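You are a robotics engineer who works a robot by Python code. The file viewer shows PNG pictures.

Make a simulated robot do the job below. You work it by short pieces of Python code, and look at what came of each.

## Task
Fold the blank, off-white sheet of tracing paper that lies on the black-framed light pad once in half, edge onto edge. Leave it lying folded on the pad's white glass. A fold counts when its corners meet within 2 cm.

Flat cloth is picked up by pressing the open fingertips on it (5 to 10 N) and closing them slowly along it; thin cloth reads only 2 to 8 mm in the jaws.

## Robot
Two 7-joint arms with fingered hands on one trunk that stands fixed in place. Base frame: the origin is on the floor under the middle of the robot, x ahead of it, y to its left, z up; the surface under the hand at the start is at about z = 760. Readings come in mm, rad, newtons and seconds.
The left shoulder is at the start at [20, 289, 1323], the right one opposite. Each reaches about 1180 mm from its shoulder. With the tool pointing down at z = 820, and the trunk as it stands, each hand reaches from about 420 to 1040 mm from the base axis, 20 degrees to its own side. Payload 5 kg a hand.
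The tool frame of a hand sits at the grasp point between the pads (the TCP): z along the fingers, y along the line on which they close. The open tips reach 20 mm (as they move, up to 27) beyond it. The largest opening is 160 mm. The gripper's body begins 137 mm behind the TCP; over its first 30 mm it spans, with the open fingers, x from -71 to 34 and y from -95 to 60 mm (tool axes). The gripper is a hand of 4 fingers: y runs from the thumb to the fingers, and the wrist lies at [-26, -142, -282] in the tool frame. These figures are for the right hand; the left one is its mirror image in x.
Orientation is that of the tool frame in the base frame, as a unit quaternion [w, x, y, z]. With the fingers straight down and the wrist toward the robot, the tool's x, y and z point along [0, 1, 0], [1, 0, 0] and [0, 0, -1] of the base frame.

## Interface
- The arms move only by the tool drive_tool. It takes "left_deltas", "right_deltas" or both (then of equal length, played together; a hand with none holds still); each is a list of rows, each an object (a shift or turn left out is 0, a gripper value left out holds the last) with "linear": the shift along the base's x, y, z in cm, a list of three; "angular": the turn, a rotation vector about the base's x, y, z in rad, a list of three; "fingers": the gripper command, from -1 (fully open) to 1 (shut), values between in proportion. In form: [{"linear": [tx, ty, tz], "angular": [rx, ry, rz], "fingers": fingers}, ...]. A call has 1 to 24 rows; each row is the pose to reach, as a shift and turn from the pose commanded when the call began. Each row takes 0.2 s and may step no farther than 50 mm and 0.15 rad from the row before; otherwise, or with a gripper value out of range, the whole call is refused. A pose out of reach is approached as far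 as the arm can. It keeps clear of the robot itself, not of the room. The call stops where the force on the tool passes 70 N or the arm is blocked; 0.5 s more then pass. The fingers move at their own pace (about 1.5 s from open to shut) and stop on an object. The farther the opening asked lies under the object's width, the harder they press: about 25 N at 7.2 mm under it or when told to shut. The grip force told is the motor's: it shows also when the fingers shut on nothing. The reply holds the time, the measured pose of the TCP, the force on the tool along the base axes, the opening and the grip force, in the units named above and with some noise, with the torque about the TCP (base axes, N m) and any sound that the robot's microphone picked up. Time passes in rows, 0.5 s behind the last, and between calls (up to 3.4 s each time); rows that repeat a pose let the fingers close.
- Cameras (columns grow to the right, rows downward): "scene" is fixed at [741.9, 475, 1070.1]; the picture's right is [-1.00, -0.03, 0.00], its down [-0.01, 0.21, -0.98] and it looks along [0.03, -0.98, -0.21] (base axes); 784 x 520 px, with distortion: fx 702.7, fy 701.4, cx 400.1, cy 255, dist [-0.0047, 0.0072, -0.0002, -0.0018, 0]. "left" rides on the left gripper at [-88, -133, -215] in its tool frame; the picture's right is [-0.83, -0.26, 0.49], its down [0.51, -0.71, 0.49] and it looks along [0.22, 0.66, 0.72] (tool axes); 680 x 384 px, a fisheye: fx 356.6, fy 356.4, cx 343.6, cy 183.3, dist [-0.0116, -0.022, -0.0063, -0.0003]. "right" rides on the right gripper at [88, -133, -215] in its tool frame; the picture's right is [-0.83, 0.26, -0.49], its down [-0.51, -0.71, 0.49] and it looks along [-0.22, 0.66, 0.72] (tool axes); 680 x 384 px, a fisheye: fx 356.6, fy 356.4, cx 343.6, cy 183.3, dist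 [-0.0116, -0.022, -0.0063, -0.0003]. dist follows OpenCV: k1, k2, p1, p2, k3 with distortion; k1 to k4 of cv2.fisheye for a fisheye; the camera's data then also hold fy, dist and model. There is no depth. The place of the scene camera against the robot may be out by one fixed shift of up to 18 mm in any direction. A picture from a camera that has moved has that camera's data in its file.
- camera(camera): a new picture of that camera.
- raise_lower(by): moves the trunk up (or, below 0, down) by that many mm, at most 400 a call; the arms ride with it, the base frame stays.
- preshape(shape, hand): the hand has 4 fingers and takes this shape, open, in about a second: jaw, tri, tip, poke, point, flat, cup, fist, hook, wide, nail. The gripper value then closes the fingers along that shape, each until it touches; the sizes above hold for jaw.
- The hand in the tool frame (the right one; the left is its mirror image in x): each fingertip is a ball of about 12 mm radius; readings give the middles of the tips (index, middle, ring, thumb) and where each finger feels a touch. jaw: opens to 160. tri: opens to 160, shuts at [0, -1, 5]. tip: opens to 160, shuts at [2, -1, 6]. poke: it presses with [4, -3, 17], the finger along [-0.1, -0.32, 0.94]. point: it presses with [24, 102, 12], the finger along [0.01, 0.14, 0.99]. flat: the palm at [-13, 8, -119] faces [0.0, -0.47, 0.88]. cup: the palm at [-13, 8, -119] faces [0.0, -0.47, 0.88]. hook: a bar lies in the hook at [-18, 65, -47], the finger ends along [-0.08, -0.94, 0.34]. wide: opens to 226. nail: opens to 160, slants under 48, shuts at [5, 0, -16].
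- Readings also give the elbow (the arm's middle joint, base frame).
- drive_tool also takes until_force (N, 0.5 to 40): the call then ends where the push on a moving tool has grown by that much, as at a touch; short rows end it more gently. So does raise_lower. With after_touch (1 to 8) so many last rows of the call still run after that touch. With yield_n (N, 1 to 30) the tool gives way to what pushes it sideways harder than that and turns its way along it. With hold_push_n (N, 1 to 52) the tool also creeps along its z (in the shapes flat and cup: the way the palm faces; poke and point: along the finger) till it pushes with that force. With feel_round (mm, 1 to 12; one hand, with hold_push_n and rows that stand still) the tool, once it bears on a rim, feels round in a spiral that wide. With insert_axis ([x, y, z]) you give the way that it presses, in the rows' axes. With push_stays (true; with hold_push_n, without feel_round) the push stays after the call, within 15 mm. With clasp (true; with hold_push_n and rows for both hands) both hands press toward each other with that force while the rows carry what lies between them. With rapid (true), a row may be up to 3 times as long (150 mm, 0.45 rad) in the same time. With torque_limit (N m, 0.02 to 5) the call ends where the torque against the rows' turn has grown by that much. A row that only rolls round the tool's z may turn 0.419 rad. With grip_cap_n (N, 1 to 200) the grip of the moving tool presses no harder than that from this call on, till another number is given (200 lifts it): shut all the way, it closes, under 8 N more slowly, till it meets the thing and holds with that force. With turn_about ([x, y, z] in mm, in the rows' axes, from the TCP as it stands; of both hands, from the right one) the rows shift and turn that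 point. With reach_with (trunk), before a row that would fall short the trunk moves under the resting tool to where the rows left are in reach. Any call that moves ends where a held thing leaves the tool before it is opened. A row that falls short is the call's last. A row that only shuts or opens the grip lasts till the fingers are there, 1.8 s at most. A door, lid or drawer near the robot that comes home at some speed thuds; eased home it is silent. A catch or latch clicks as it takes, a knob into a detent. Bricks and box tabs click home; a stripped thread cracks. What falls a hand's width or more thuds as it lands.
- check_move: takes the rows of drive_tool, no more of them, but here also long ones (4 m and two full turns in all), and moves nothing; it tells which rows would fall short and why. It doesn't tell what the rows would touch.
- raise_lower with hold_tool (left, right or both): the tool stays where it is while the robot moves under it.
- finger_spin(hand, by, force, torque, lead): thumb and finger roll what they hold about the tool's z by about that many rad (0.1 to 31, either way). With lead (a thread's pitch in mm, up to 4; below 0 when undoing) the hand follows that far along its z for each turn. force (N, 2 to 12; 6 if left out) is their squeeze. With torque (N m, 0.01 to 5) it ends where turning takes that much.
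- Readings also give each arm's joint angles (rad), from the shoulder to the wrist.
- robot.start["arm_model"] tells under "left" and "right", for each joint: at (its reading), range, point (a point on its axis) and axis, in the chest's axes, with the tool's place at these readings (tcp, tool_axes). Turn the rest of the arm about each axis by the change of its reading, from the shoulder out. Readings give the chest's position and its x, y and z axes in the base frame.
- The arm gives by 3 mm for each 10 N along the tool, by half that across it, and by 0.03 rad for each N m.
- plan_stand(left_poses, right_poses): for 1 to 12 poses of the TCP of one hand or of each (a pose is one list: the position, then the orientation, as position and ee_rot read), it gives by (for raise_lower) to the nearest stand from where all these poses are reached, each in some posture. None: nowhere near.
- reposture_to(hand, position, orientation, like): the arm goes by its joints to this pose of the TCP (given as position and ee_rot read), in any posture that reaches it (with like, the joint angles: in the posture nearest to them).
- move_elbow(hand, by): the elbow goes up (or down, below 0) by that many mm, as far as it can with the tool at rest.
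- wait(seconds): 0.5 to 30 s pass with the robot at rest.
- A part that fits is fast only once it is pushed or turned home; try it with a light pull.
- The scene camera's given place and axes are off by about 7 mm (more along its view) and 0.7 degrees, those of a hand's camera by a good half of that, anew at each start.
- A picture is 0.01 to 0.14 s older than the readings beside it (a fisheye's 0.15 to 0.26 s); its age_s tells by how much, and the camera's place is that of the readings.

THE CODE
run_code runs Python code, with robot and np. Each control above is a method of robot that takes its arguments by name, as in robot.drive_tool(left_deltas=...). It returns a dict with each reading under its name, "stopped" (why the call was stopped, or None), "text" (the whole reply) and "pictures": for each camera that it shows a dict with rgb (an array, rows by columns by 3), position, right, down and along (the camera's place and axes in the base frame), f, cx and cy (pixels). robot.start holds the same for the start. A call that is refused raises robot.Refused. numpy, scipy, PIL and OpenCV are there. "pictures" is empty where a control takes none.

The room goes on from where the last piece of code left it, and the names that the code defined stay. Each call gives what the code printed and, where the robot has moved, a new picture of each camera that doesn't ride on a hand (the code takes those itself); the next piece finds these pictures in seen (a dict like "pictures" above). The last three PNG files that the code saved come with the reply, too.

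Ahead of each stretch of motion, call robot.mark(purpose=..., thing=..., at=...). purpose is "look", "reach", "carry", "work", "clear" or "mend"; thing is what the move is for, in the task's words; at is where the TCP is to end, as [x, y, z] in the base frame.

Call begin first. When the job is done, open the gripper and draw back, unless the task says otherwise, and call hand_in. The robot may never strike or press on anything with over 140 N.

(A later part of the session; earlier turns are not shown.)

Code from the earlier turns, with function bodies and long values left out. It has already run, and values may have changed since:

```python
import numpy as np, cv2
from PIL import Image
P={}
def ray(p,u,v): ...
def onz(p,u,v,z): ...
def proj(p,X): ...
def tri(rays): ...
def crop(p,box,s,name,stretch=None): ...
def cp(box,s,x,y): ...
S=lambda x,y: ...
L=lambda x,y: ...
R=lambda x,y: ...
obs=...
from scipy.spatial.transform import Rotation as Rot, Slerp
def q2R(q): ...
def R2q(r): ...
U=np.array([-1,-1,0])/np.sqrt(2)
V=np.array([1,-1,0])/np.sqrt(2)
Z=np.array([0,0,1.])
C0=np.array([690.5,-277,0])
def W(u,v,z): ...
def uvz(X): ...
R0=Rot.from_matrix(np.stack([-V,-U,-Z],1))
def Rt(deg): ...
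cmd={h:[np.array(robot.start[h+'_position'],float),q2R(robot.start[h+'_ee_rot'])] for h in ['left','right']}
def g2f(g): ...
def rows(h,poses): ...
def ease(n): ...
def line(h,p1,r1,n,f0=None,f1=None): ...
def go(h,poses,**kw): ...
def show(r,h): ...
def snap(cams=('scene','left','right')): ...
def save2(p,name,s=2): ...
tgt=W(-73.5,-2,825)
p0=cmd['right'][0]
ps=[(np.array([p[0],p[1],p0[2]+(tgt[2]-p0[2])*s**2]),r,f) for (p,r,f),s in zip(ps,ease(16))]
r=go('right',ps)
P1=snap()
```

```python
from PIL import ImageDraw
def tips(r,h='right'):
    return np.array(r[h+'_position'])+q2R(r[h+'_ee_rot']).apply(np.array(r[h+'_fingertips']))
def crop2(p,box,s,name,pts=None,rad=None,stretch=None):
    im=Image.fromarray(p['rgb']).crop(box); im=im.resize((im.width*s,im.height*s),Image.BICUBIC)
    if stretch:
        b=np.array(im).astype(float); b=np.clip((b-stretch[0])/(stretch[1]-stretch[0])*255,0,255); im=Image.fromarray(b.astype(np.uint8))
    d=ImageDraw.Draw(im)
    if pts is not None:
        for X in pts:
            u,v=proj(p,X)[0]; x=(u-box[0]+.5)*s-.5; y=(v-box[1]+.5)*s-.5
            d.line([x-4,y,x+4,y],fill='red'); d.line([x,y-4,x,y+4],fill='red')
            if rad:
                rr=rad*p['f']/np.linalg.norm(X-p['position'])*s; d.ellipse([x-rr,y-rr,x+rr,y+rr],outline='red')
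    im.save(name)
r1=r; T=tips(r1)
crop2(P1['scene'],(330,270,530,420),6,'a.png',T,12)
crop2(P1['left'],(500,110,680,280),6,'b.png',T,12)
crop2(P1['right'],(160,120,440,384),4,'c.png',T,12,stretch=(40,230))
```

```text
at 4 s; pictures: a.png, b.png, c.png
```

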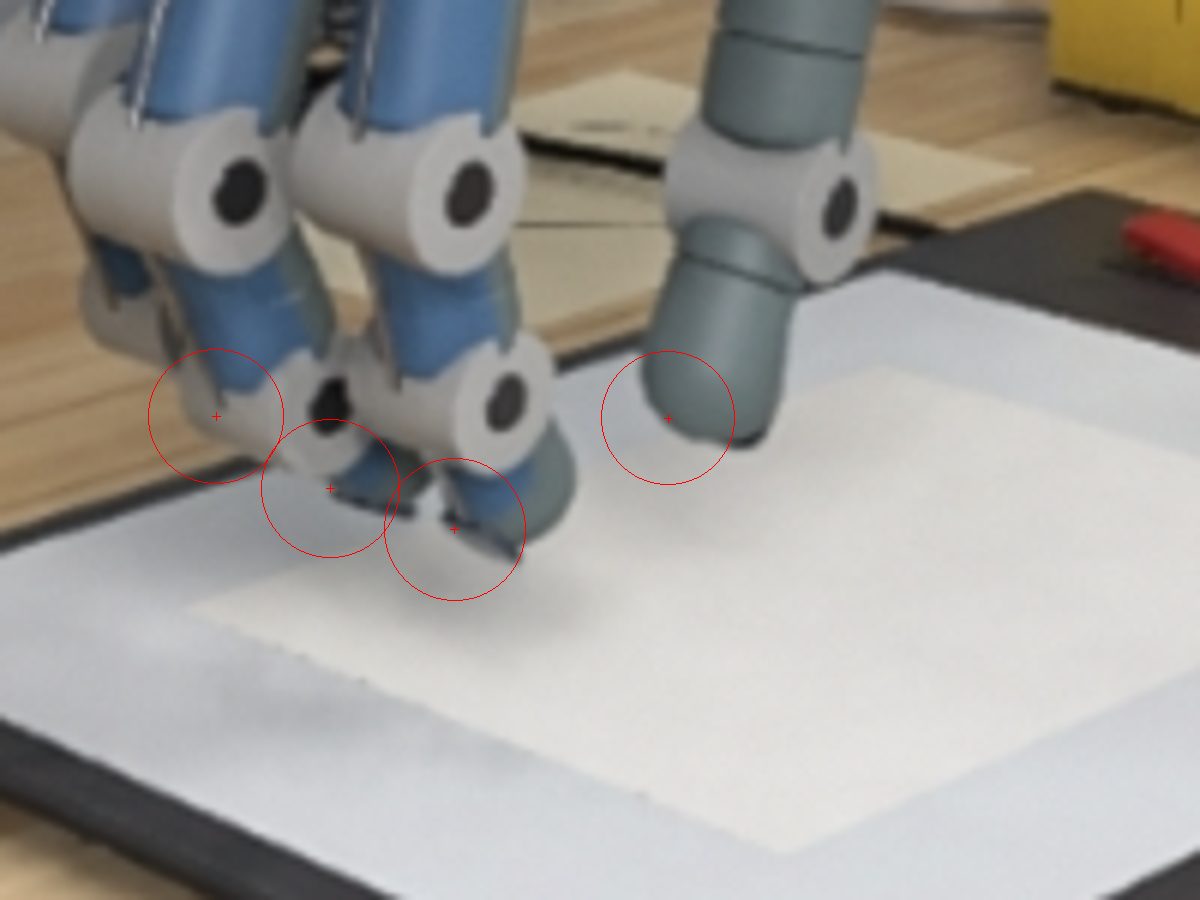

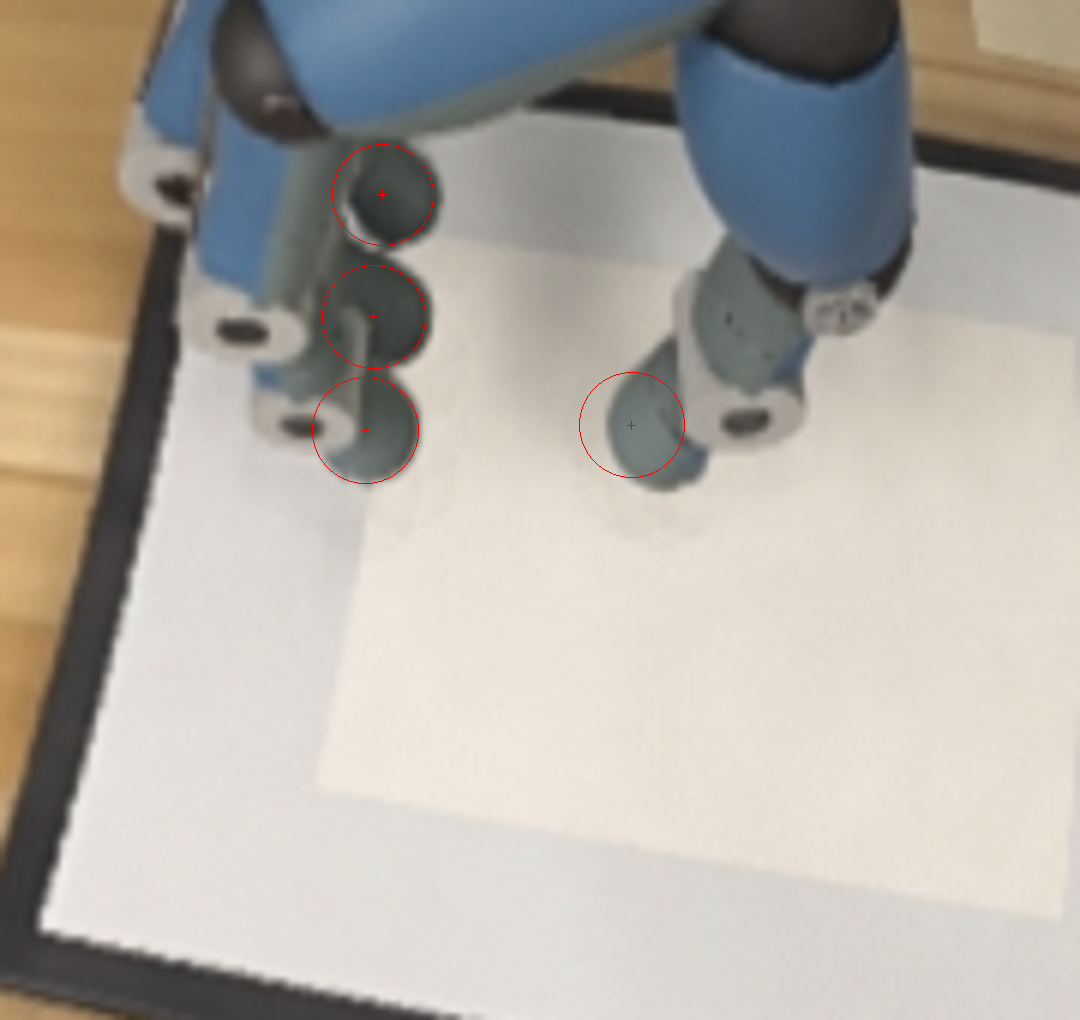

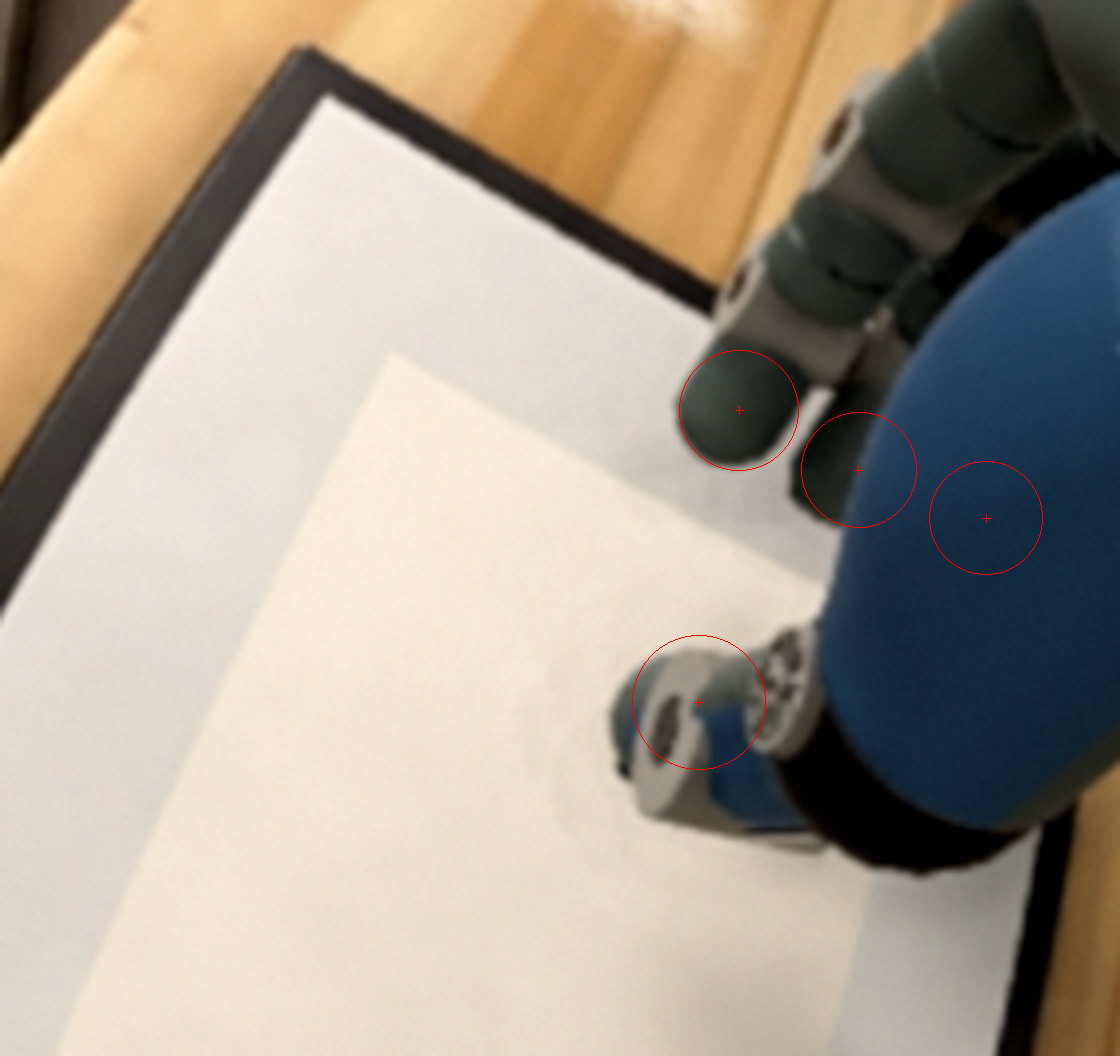

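```python
from scipy.optimize import least_squares
def adj(p,d):
    q=dict(p); M=np.stack([p['right'],p['down'],p['along']],1)
    u_,s_,vt=np.linalg.svd(M); M=u_@vt
    q['position']=np.array(p['position'])+M@d[:3]
    M2=M@Rot.from_rotvec(d[3:]).as_matrix()
    q['right'],q['down'],q['along']=M2.T; return q
R1=lambda x,y:cp((160,120),4,x,y); L1=lambda x,y:cp((500,110),6,x,y); S1=lambda x,y:cp((330,270),6,x,y)
O=[]
for k,o in obs.items():
    for c,uv in o.items(): O.append((k,c,P[c],uv))
O+=[('sNL','right',P1['right'],R1(392,351)),('gNL','right',P1['right'],R1(328,92))]
rr=robot.camera(camera='scene'); 
r_now=robot.wait if False else None
known=[(T[0],'right',P1['right'],R1(733,405)),(T[0],'left',P1['left'],L1(368,430)),(T[1],'left',P1['left'],L1(380,316)),(T[2],'left',P1['left'],L1(389,194)),(T[0],'scene',P1['scene'],S1(512,480))]
names=list(obs); ci=dict(scene=0,left=1,right=2)
def res(x,zfix=None):
    cams=x[:18].reshape(3,6); z=x[18]; pts=x[19:].reshape(-1,2); e=[]
    for k,c,p,uv in O:
        X=np.r_[pts[names.index(k)],z]; e+=list((proj(adj(p,cams[ci[c]]),X)[0]-uv)/0.5)
    for X,c,p,uv in known: e+=list((proj(adj(p,cams[ci[c]]),X)[0]-uv)/1.5)
    e+=list(cams[0,:3]/12)+list(cams[0,3:]/0.01)
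    for i in (1,2): e+=list(cams[i,:3]/3)+list(cams[i,3:]/0.006)
    if zfix: e.append((z-zfix)/0.5)
    return np.array(e)
x0=np.r_[np.zeros(18),770,np.array([onz(P['right'],*obs[k]['right'],770)[:2] for k in names]).ravel()]
s=least_squares(res,x0); x=s.x
print('cost',s.cost,'z',x[18]); print(x[:18].reshape(3,6).round(4))
for k,p_ in zip(names,x[19:].reshape(-1,2)): print(k,p_.round(1),uvz(np.r_[p_,x[18]]))
CAL={c:x[:18].reshape(3,6)[ci[c]] for c in ci}
print('edge pt',uvz(onz(adj(P1['right'],CAL['right']),*R1(820,585),x[18])))
print(rr['text'])
```

```text
cost 10.874797535068312 z 772.3620036300483
[[-1.28385e+01  5.37790e+00 -1.60470e+00 -3.60000e-03  6.60000e-03
   7.10000e-03]
 [-3.76900e-01  3.27200e-01  1.46480e+00  2.70000e-03 -1.70000e-03
   5.10000e-03]
 [ 2.08880e+00  2.99310e+00 -5.41990e+00  9.20000e-03 -2.60000e-03
   8.20000e-03]]
sFL [ 814.2 -255.3] [-102.8   72.1  772.4]
sNL [ 709.3 -149. ] [-103.8  -77.2  772.4]
sNR [ 568.1 -289.9] [ 95.6 -77.4 772.4]
sFR [ 673.4 -395.3] [ 95.7  71.6 772.4]
gFL [ 884.1 -248.1] [-157.3  116.5  772.4]
gNL [716.6 -78.7] [-158.7 -121.7  772.4]
gNR [ 497.3 -297.1] [ 150.8 -122.4  772.4]
gFR [ 665.5 -465.2] [150.8 115.4 772.4]
edge pt [-103.9   37.9  772.4]
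taken
at 4 s; pictures: none, as the robot has not moved
```

```python
robot.mark(purpose='reach',thing='sheet of tracing paper',at=[float(x) for x in W(-76,-3,788)])
ps=[(W(-73.5-2.5*min(1,(i+1)/4),-2-1*min(1,(i+1)/4),z),R0,None) for i,z in enumerate([820,815,810,805,800,796,793,790,788,786,784,782])]
r=go('right',ps,until_force=4)
print(r['text'])
r2=r
P2=snap()
crop2(P2['scene'],(330,270,600,440),5,'a.png')
crop2(P2['left'],(500,110,680,280),6,'b.png')
crop2(P2['right'],(160,120,440,384),4,'c.png',stretch=(40,230))
```

```text
t 6.3 stopped stopped in row 10 (right hand): the force on the tool changed by as much as was asked; the commanded pose now lies on the row's line, as far along as the tool got uvz [-76.4  -3.2 793.3] F [0.0, 0.7, -0.3] T [-0.01, 0.0, 0.0] gap 42.0 grip 0.1
 tips tool [[10.7, 33.7, 5.7], [-19.0, 33.2, 5.8], [-48.0, 34.1, -0.3], [-0.4, -35.0, 3.7]]
 tips uvz [[-110.1, -14.1, 787.7], [-109.7, 15.6, 787.3], [-110.8, 44.6, 793.1], [-41.4, -2.6, 789.6]]
t: 6.3
left_position: [700.7, 39.1, 1023.8]
left_ee_rot: [0.004, 0.711, 0.704, 0.0]
left_wrist_force: [1.3, -0.2, -0.5]
left_ft_torque: [0.04, -0.02, -0.01]
left_finger_gap: 159.9
left_gripper_force: 0.2
left_shape: jaw
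left_fingertips: [[-11.2, 91.2, 5.3], [18.6, 91.6, 5.6], [47.6, 92.8, 0.0], [0.0, -93.0, 3.2]]
left_joint angles: [2.428, -0.044, 0.489, 1.936, 1.253, 0.489, -1.082]
left_elbow: [337.0, 254.9, 1639.3]
right_position: [742.3, -220.7, 793.3]
right_ee_rot: [-0.005, 0.38, 0.925, 0.002]
right_wrist_force: [0.0, 0.7, -0.3]
right_ft_torque: [-0.01, 0.0, 0.0]
right_finger_gap: 42.0
right_gripper_force: 0.1
right_shape: jaw
right_fingertips: [[10.7, 33.7, 5.7], [-19.0, 33.2, 5.8], [-48.0, 34.1, -0.3], [-0.4, -35.0, 3.7]]
right_joint angles: [1.96, 0.101, -0.007, 1.573, -1.424, 0.468, 0.618]
right_elbow: [444.2, -333.4, 1458.5]
right joints allow a turn about the tool's z of: [1.047, -1.396]
trunk travel left (down, up): [-325.0, 365.0]
chest position: [35.6, -1.4, 1325.1]
chest axes: [[0.9996, 0.0001, -0.0279], [0.0, 1.0, 0.0012], [0.0279, -0.0012, 0.9996]]
stopped in row 10 (right hand): the force on the tool changed by as much as was asked; the commanded pose now lies on the row's line, as far along as the tool got
at 6 s; pictures: scene, a.png, b.png, c.png
```

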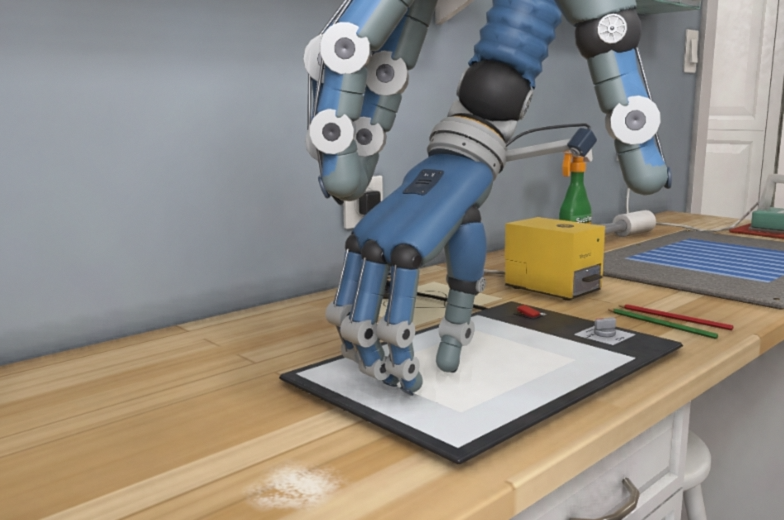

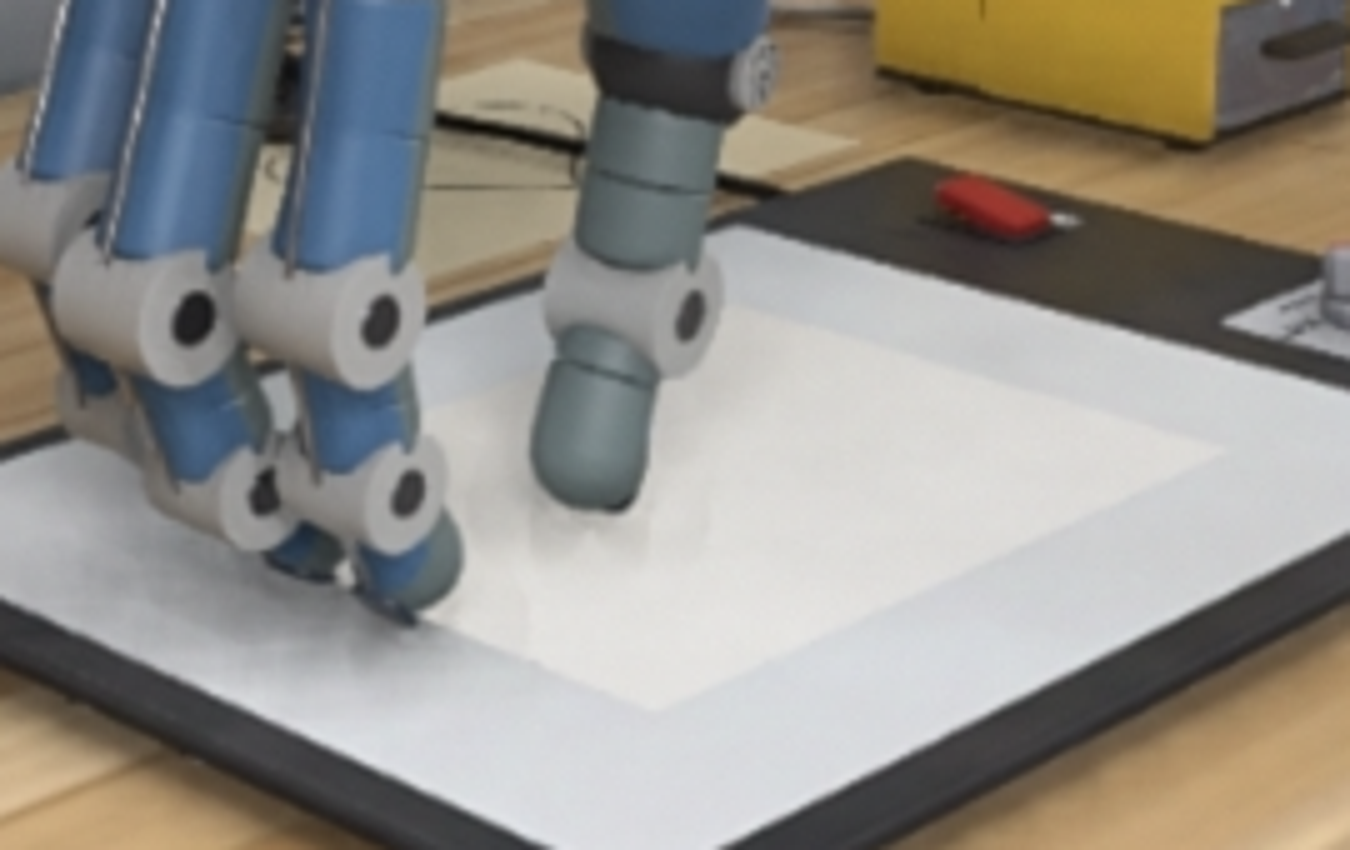

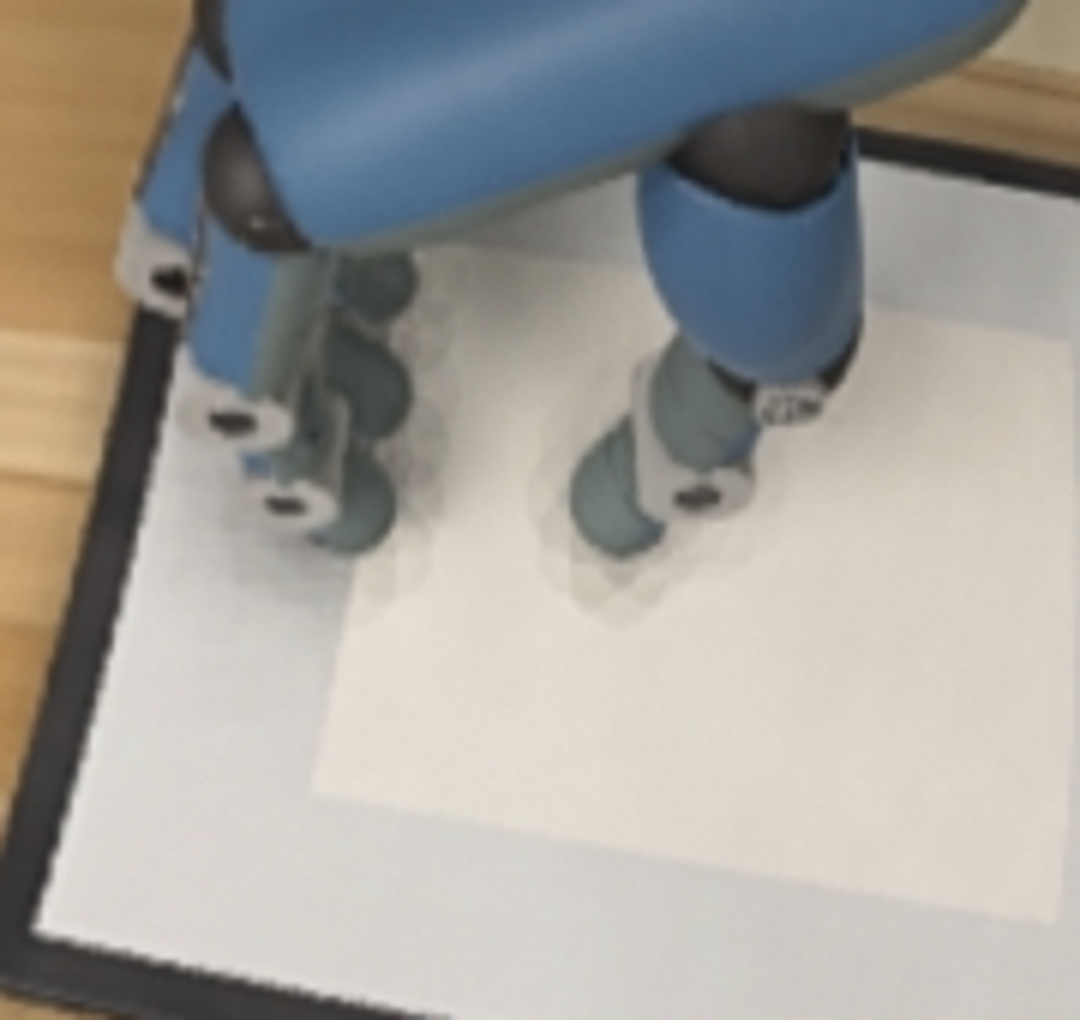

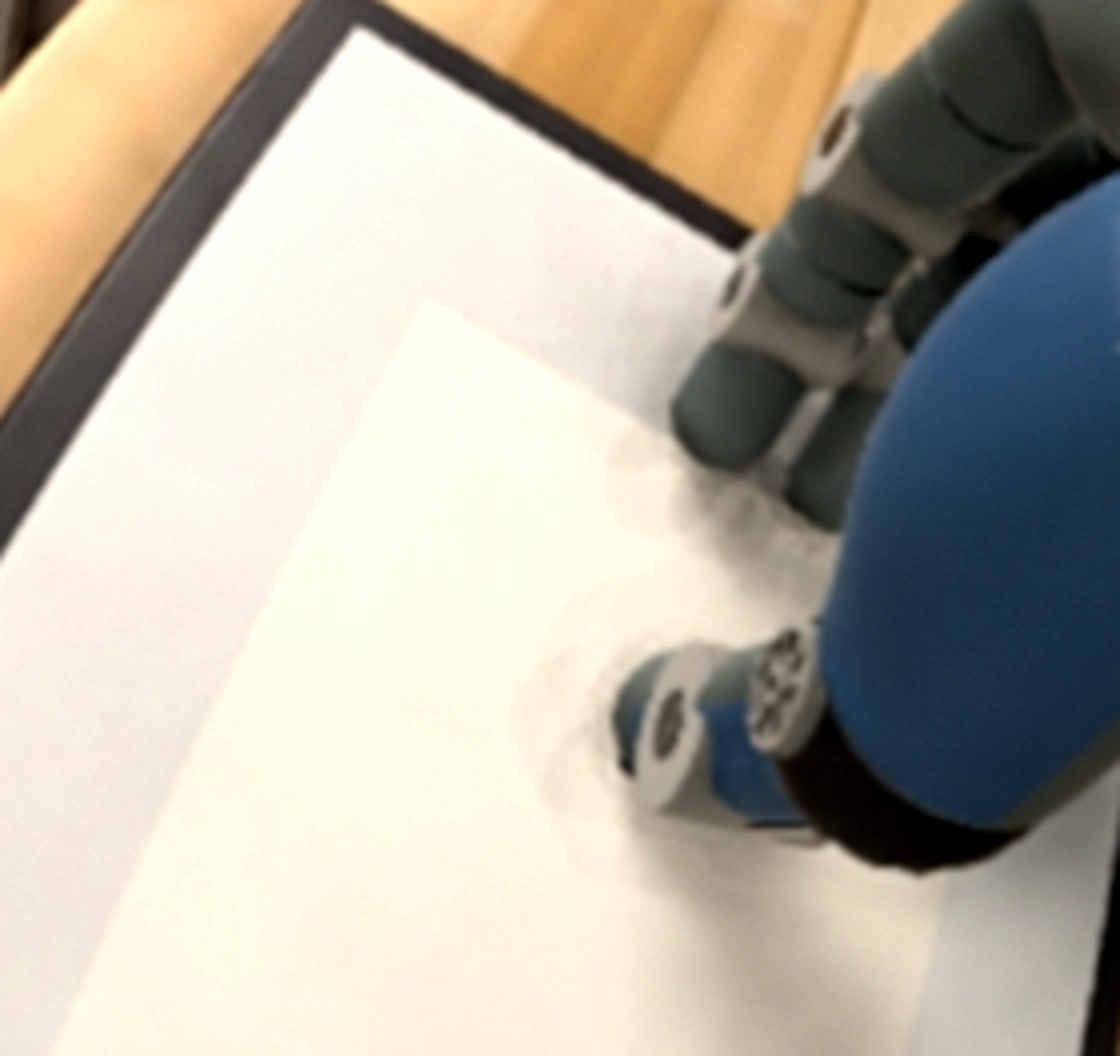

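```python
robot.mark(purpose='work',thing='sheet of tracing paper',at=[float(x) for x in W(-66,-3,790)])
cmd['right']=[W(-76,-3,793.3),R0]
p=cmd['right'][0]
ps=[(p,Rt(a),None) for a in (1.5,3,3,3,3,3)]
r=go('right',ps,hold_push_n=7)
print(r['text'])
```

```text
t 7.8 stopped None uvz [-75.1  -3.7 795.5] F [-1.9, -0.9, 9.0] T [-0.24, 0.35, -0.05] gap 39.3 grip 0.1
 tips tool [[10.7, 33.7, 5.7], [-19.0, 33.2, 5.8], [-48.0, 34.1, -0.3], [0.0, -34.8, 5.3]]
 tips uvz [[-109.0, -14.4, 791.3], [-108.5, 15.3, 791.1], [-109.1, 44.3, 797.0], [-40.6, -3.7, 788.7]]
  | left_mean force: [0.2, 0.04, 0.23]
  | right_mean force: [-1.7, -0.53, 10.6]
  | right_touch: [-, -, -, [5.9, -40.9, 21.0]]
t: 7.8
left_position: [699.2, 39.5, 1023.8]
left_ee_rot: [0.004, 0.711, 0.704, 0.0]
left_wrist_force: [1.0, 0.2, -0.8]
left_mean force: [0.2, 0.04, 0.23]
left_ft_torque: [0.03, 0.0, 0.0]
left_finger_gap: 159.9
left_gripper_force: 0.1
left_shape: jaw
left_fingertips: [[-11.2, 91.2, 5.3], [18.6, 91.6, 5.6], [47.6, 92.8, 0.0], [0.0, -93.0, 3.2]]
left_joint angles: [2.426, -0.044, 0.49, 1.936, 1.25, 0.489, -1.079]
left_elbow: [335.3, 252.1, 1638.5]
right_position: [741.0, -221.3, 795.5]
right_ee_rot: [0.006, 0.383, 0.924, 0.021]
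right_wrist_force: [-1.9, -0.9, 9.0]
right_mean force: [-1.7, -0.53, 10.6]
right_ft_torque: [-0.24, 0.35, -0.05]
right_finger_gap: 39.3
right_gripper_force: 0.1
right_shape: jaw
right_fingertips: [[10.7, 33.7, 5.7], [-19.0, 33.2, 5.8], [-48.0, 34.1, -0.3], [0.0, -34.8, 5.3]]
right_touch: [-, -, -, [5.9, -40.9, 21.0]]
right_joint angles: [1.958, 0.131, 0.003, 1.597, -1.342, 0.497, 0.511]
right_elbow: [439.4, -345.7, 1462.5]
right joints allow a turn about the tool's z of: [1.222, -1.396]
trunk travel left (down, up): [-325.0, 365.0]
chest position: [35.6, -1.2, 1325.0]
chest axes: [[0.9996, 0.0001, -0.0268], [0.0, 1.0, 0.0011], [0.0268, -0.0011, 0.9996]]
at 8 s; pictures: scene
```

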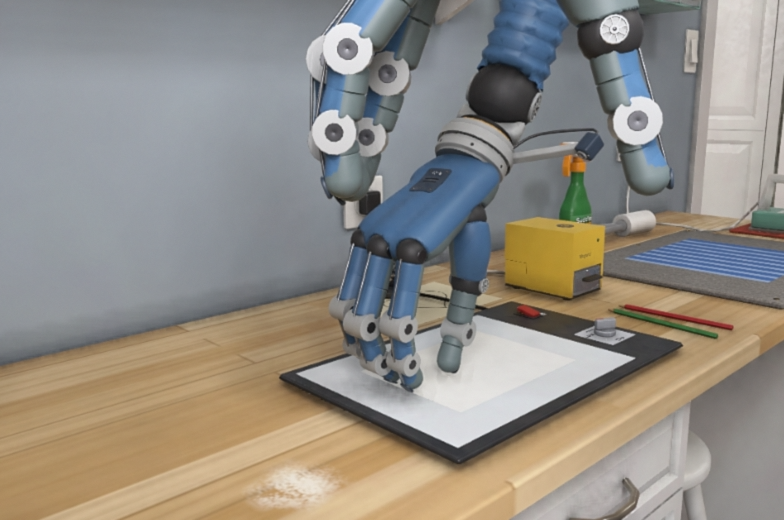

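```python
cmd['right'][1]=Rt(3)
p=cmd['right'][0]
ps=[(p-Z*dz,Rt(a),None) for a,dz in ((1.5,1),(0,2),(-1.5,3),(-2,3.4),(-2,3.4),(-2,3.4))]
r=go('right',ps,hold_push_n=7)
cmd['right'][1]=Rt(-2)
print(r['right_ee_rot'], (q2R(r['right_ee_rot'])*R0.inv()).as_rotvec()@V*57.3)
P3=snap()
crop2(P3['scene'],(330,300,500,420),8,'a.png')
```

```text
t 9.4 stopped None uvz [-76.6  -4.9 794. ] F [-1.0, 1.4, 6.2] T [0.25, -0.11, 0.05] gap 44.0 grip 0.1
 tips tool [[10.3, 33.1, 6.3], [-20.1, 33.6, 6.0], [-48.0, 34.1, -0.3], [-0.9, -34.4, 3.9]]
 tips uvz [[-109.6, -15.0, 787.1], [-109.9, 15.4, 787.0], [-110.3, 43.3, 792.9], [-42.1, -4.3, 790.9]]
  | left_mean force: [-0.01, -0.03, 0.18]
  | right_mean force: [-0.97, 1.73, 6.23]
  | right_touch: [[17.6, 34.2, 21.0], -, -, -]
[-0.01, 0.386, 0.923, -0.008] -1.2849061066646688
at 10 s; pictures: scene, a.png
```

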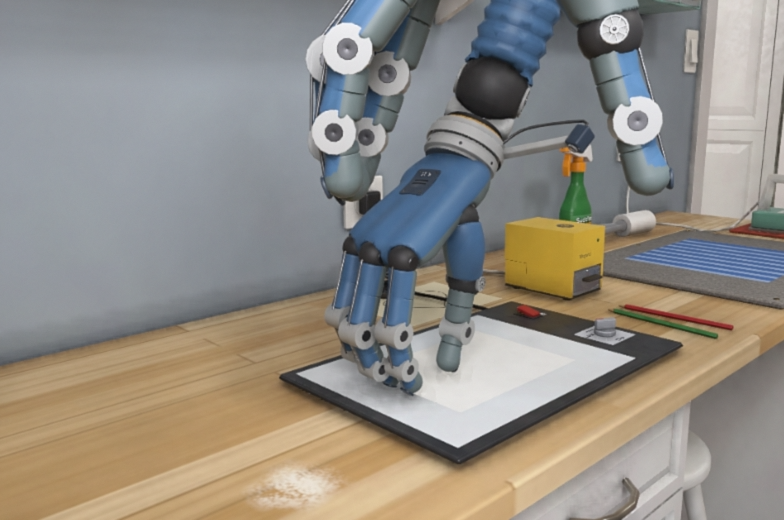

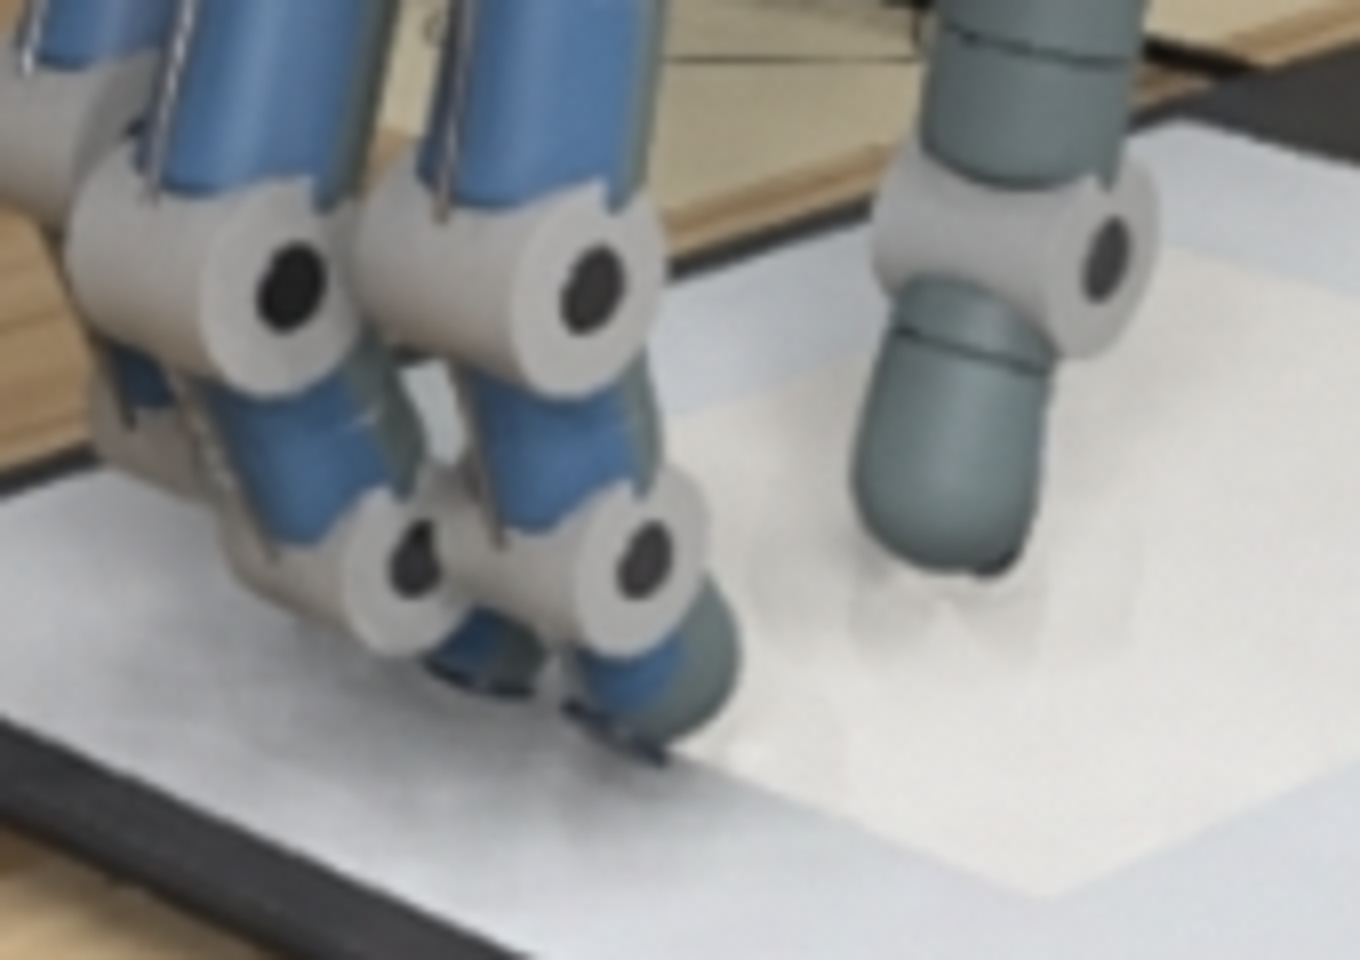

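```python
p=cmd['right'][0]
ps=[(p-Z*0.5,Rt(-0.7),g2f(42)),(p-Z*0.8,Rt(0.2),g2f(42))]
for g in np.linspace(42,20,9)[1:]:
    ps.append((p-Z*0.8+U*(42-g)/2,Rt(0.2),g2f(g)))
r=go('right',ps,hold_push_n=7,grip_cap_n=15)
cmd['right'][1]=Rt(0.2)
P4=snap()
crop2(P4['scene'],(330,290,600,440),5,'a.png')
crop2(P4['left'],(500,110,680,280),6,'b.png')
crop2(P4['right'],(160,120,440,384),4,'c.png')
```

```text
t 12.2 stopped stopped in row 10 (right hand): the held thing left the tool; the commanded pose is now the measured one uvz [-67.9  -3.5 791.2] F [1.3, 0.2, 0.6] T [0.0, -0.02, -0.02] gap 18.3 grip 14.9
 tips tool [[10.5, 13.5, 3.4], [-18.2, 22.3, 4.8], [-49.3, 19.4, 0.1], [0.7, -9.3, 1.1]]
 tips uvz [[-81.5, -14.0, 788.1], [-90.1, 14.8, 786.4], [-86.9, 45.9, 790.7], [-58.6, -4.3, 790.0]]
at 12 s; pictures: scene, a.png, b.png, c.png
```

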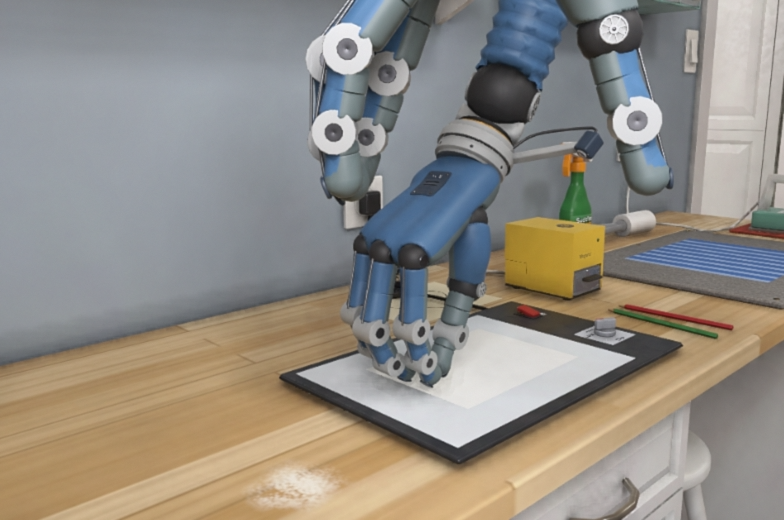

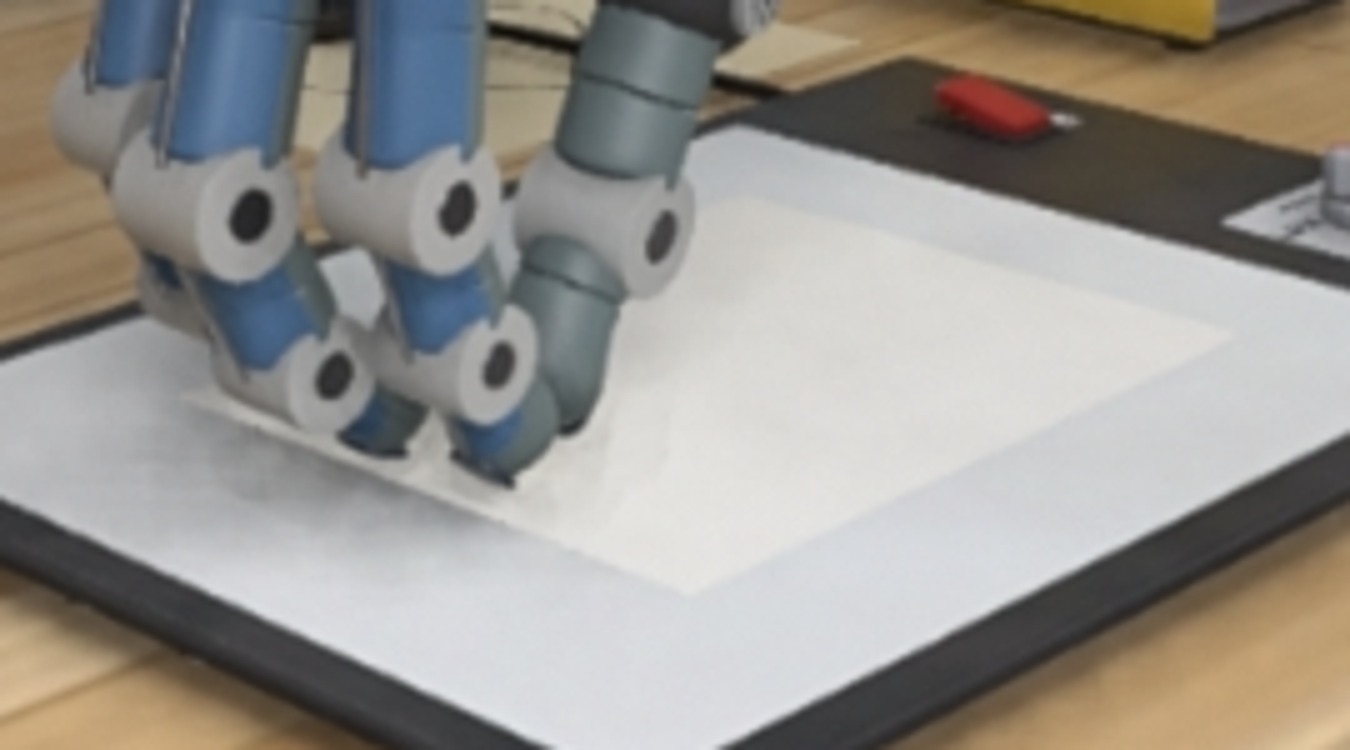

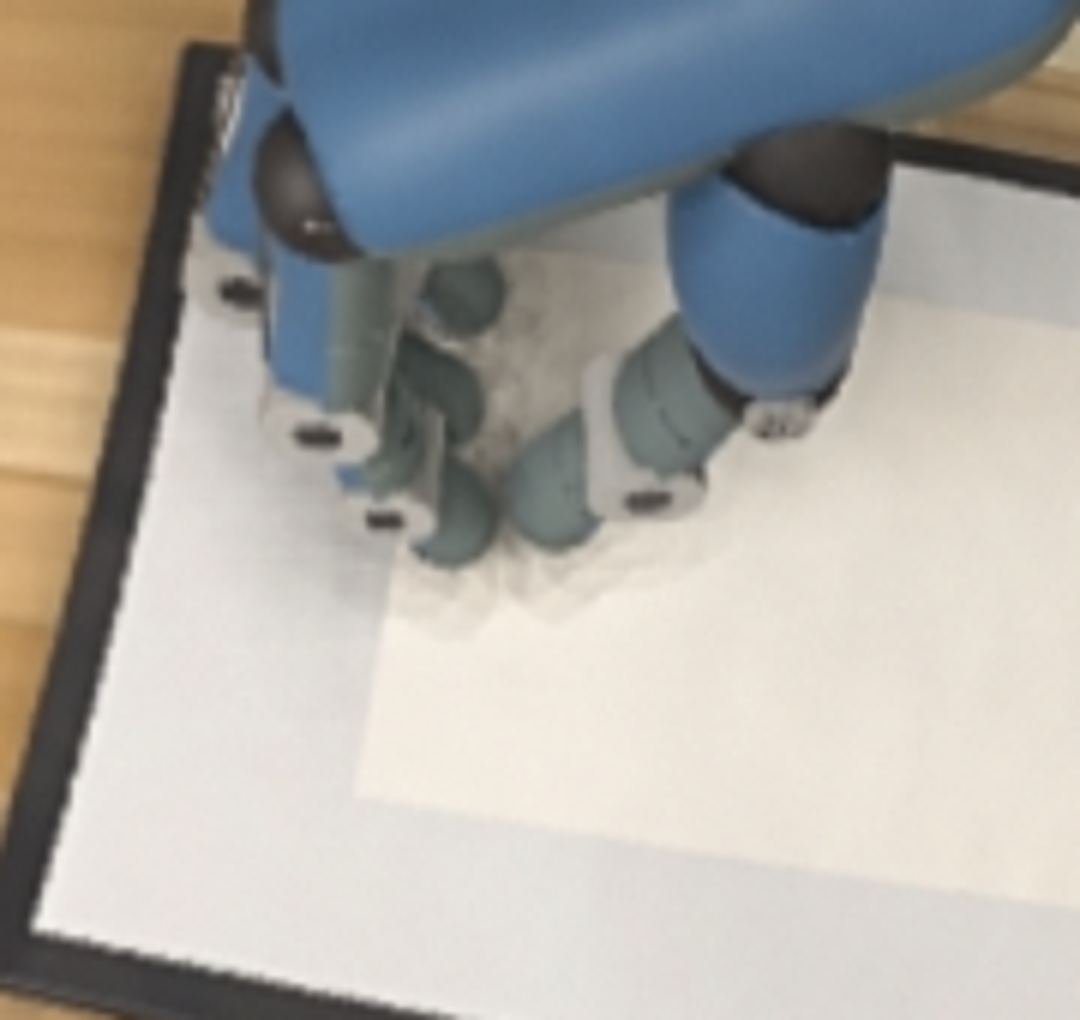

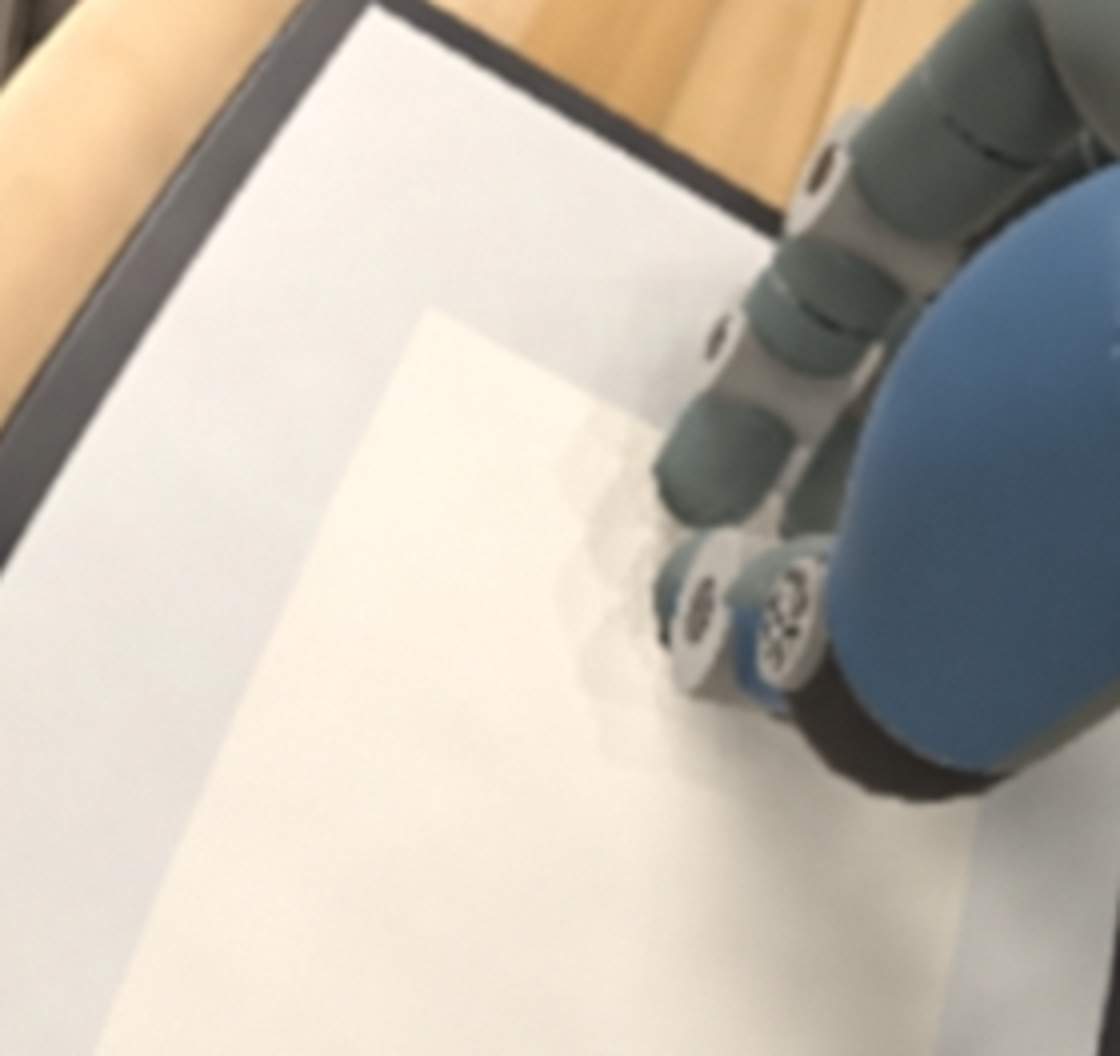

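```python
print(r['text'])
def avg(c,n=6):
    ps_=[robot.camera(camera=c)['pictures'][c] for _ in range(n)]
    q=dict(ps_[-1]); q['rgb']=np.mean([p['rgb'].astype(float) for p in ps_],0).round().astype(np.uint8); return q
A={c:avg(c) for c in ['scene','left','right']}
crop2(A['scene'],(350,340,500,420),10,'a.png',stretch=(130,235))
crop2(A['scene'],(340,310,600,430),6,'b.png',stretch=(160,235))
crop2(A['left'],(530,130,680,280),7,'c.png',stretch=(140,240))
```

```text
t: 12.2
left_position: [699.4, 39.2, 1023.8]
left_ee_rot: [0.004, 0.711, 0.704, 0.0]
left_wrist_force: [-0.3, 0.7, 0.1]
left_ft_torque: [0.03, 0.02, 0.02]
left_finger_gap: 159.9
left_gripper_force: 0.1
left_shape: jaw
left_fingertips: [[-11.2, 91.2, 5.3], [18.6, 91.6, 5.6], [47.6, 92.8, 0.0], [0.0, -93.0, 3.2]]
left_joint angles: [2.428, -0.042, 0.49, 1.937, 1.248, 0.49, -1.077]
left_elbow: [333.6, 251.8, 1640.6]
right_position: [736.0, -226.5, 791.2]
right_ee_rot: [-0.004, 0.386, 0.922, 0.008]
right_wrist_force: [1.3, 0.2, 0.6]
right_ft_torque: [0.0, -0.02, -0.02]
right_finger_gap: 18.3
right_gripper_force: 14.9
right_shape: jaw
right_fingertips: [[10.5, 13.5, 3.4], [-18.2, 22.3, 4.8], [-49.3, 19.4, 0.1], [0.7, -9.3, 1.1]]
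right_joint angles: [1.962, 0.12, -0.003, 1.597, -1.379, 0.475, 0.562]
right_elbow: [441.9, -343.9, 1460.7]
right joints allow a turn about the tool's z of: [1.047, -1.396]
trunk travel left (down, up): [-325.0, 365.0]
chest position: [36.7, -1.8, 1325.5]
chest axes: [[0.9996, -0.0001, -0.0277], [0.0002, 1.0, 0.0014], [0.0277, -0.0014, 0.9996]]
stopped in row 10 (right hand): the held thing left the tool; the commanded pose is now the measured one
at 12 s; pictures: a.png, b.png, c.png
```

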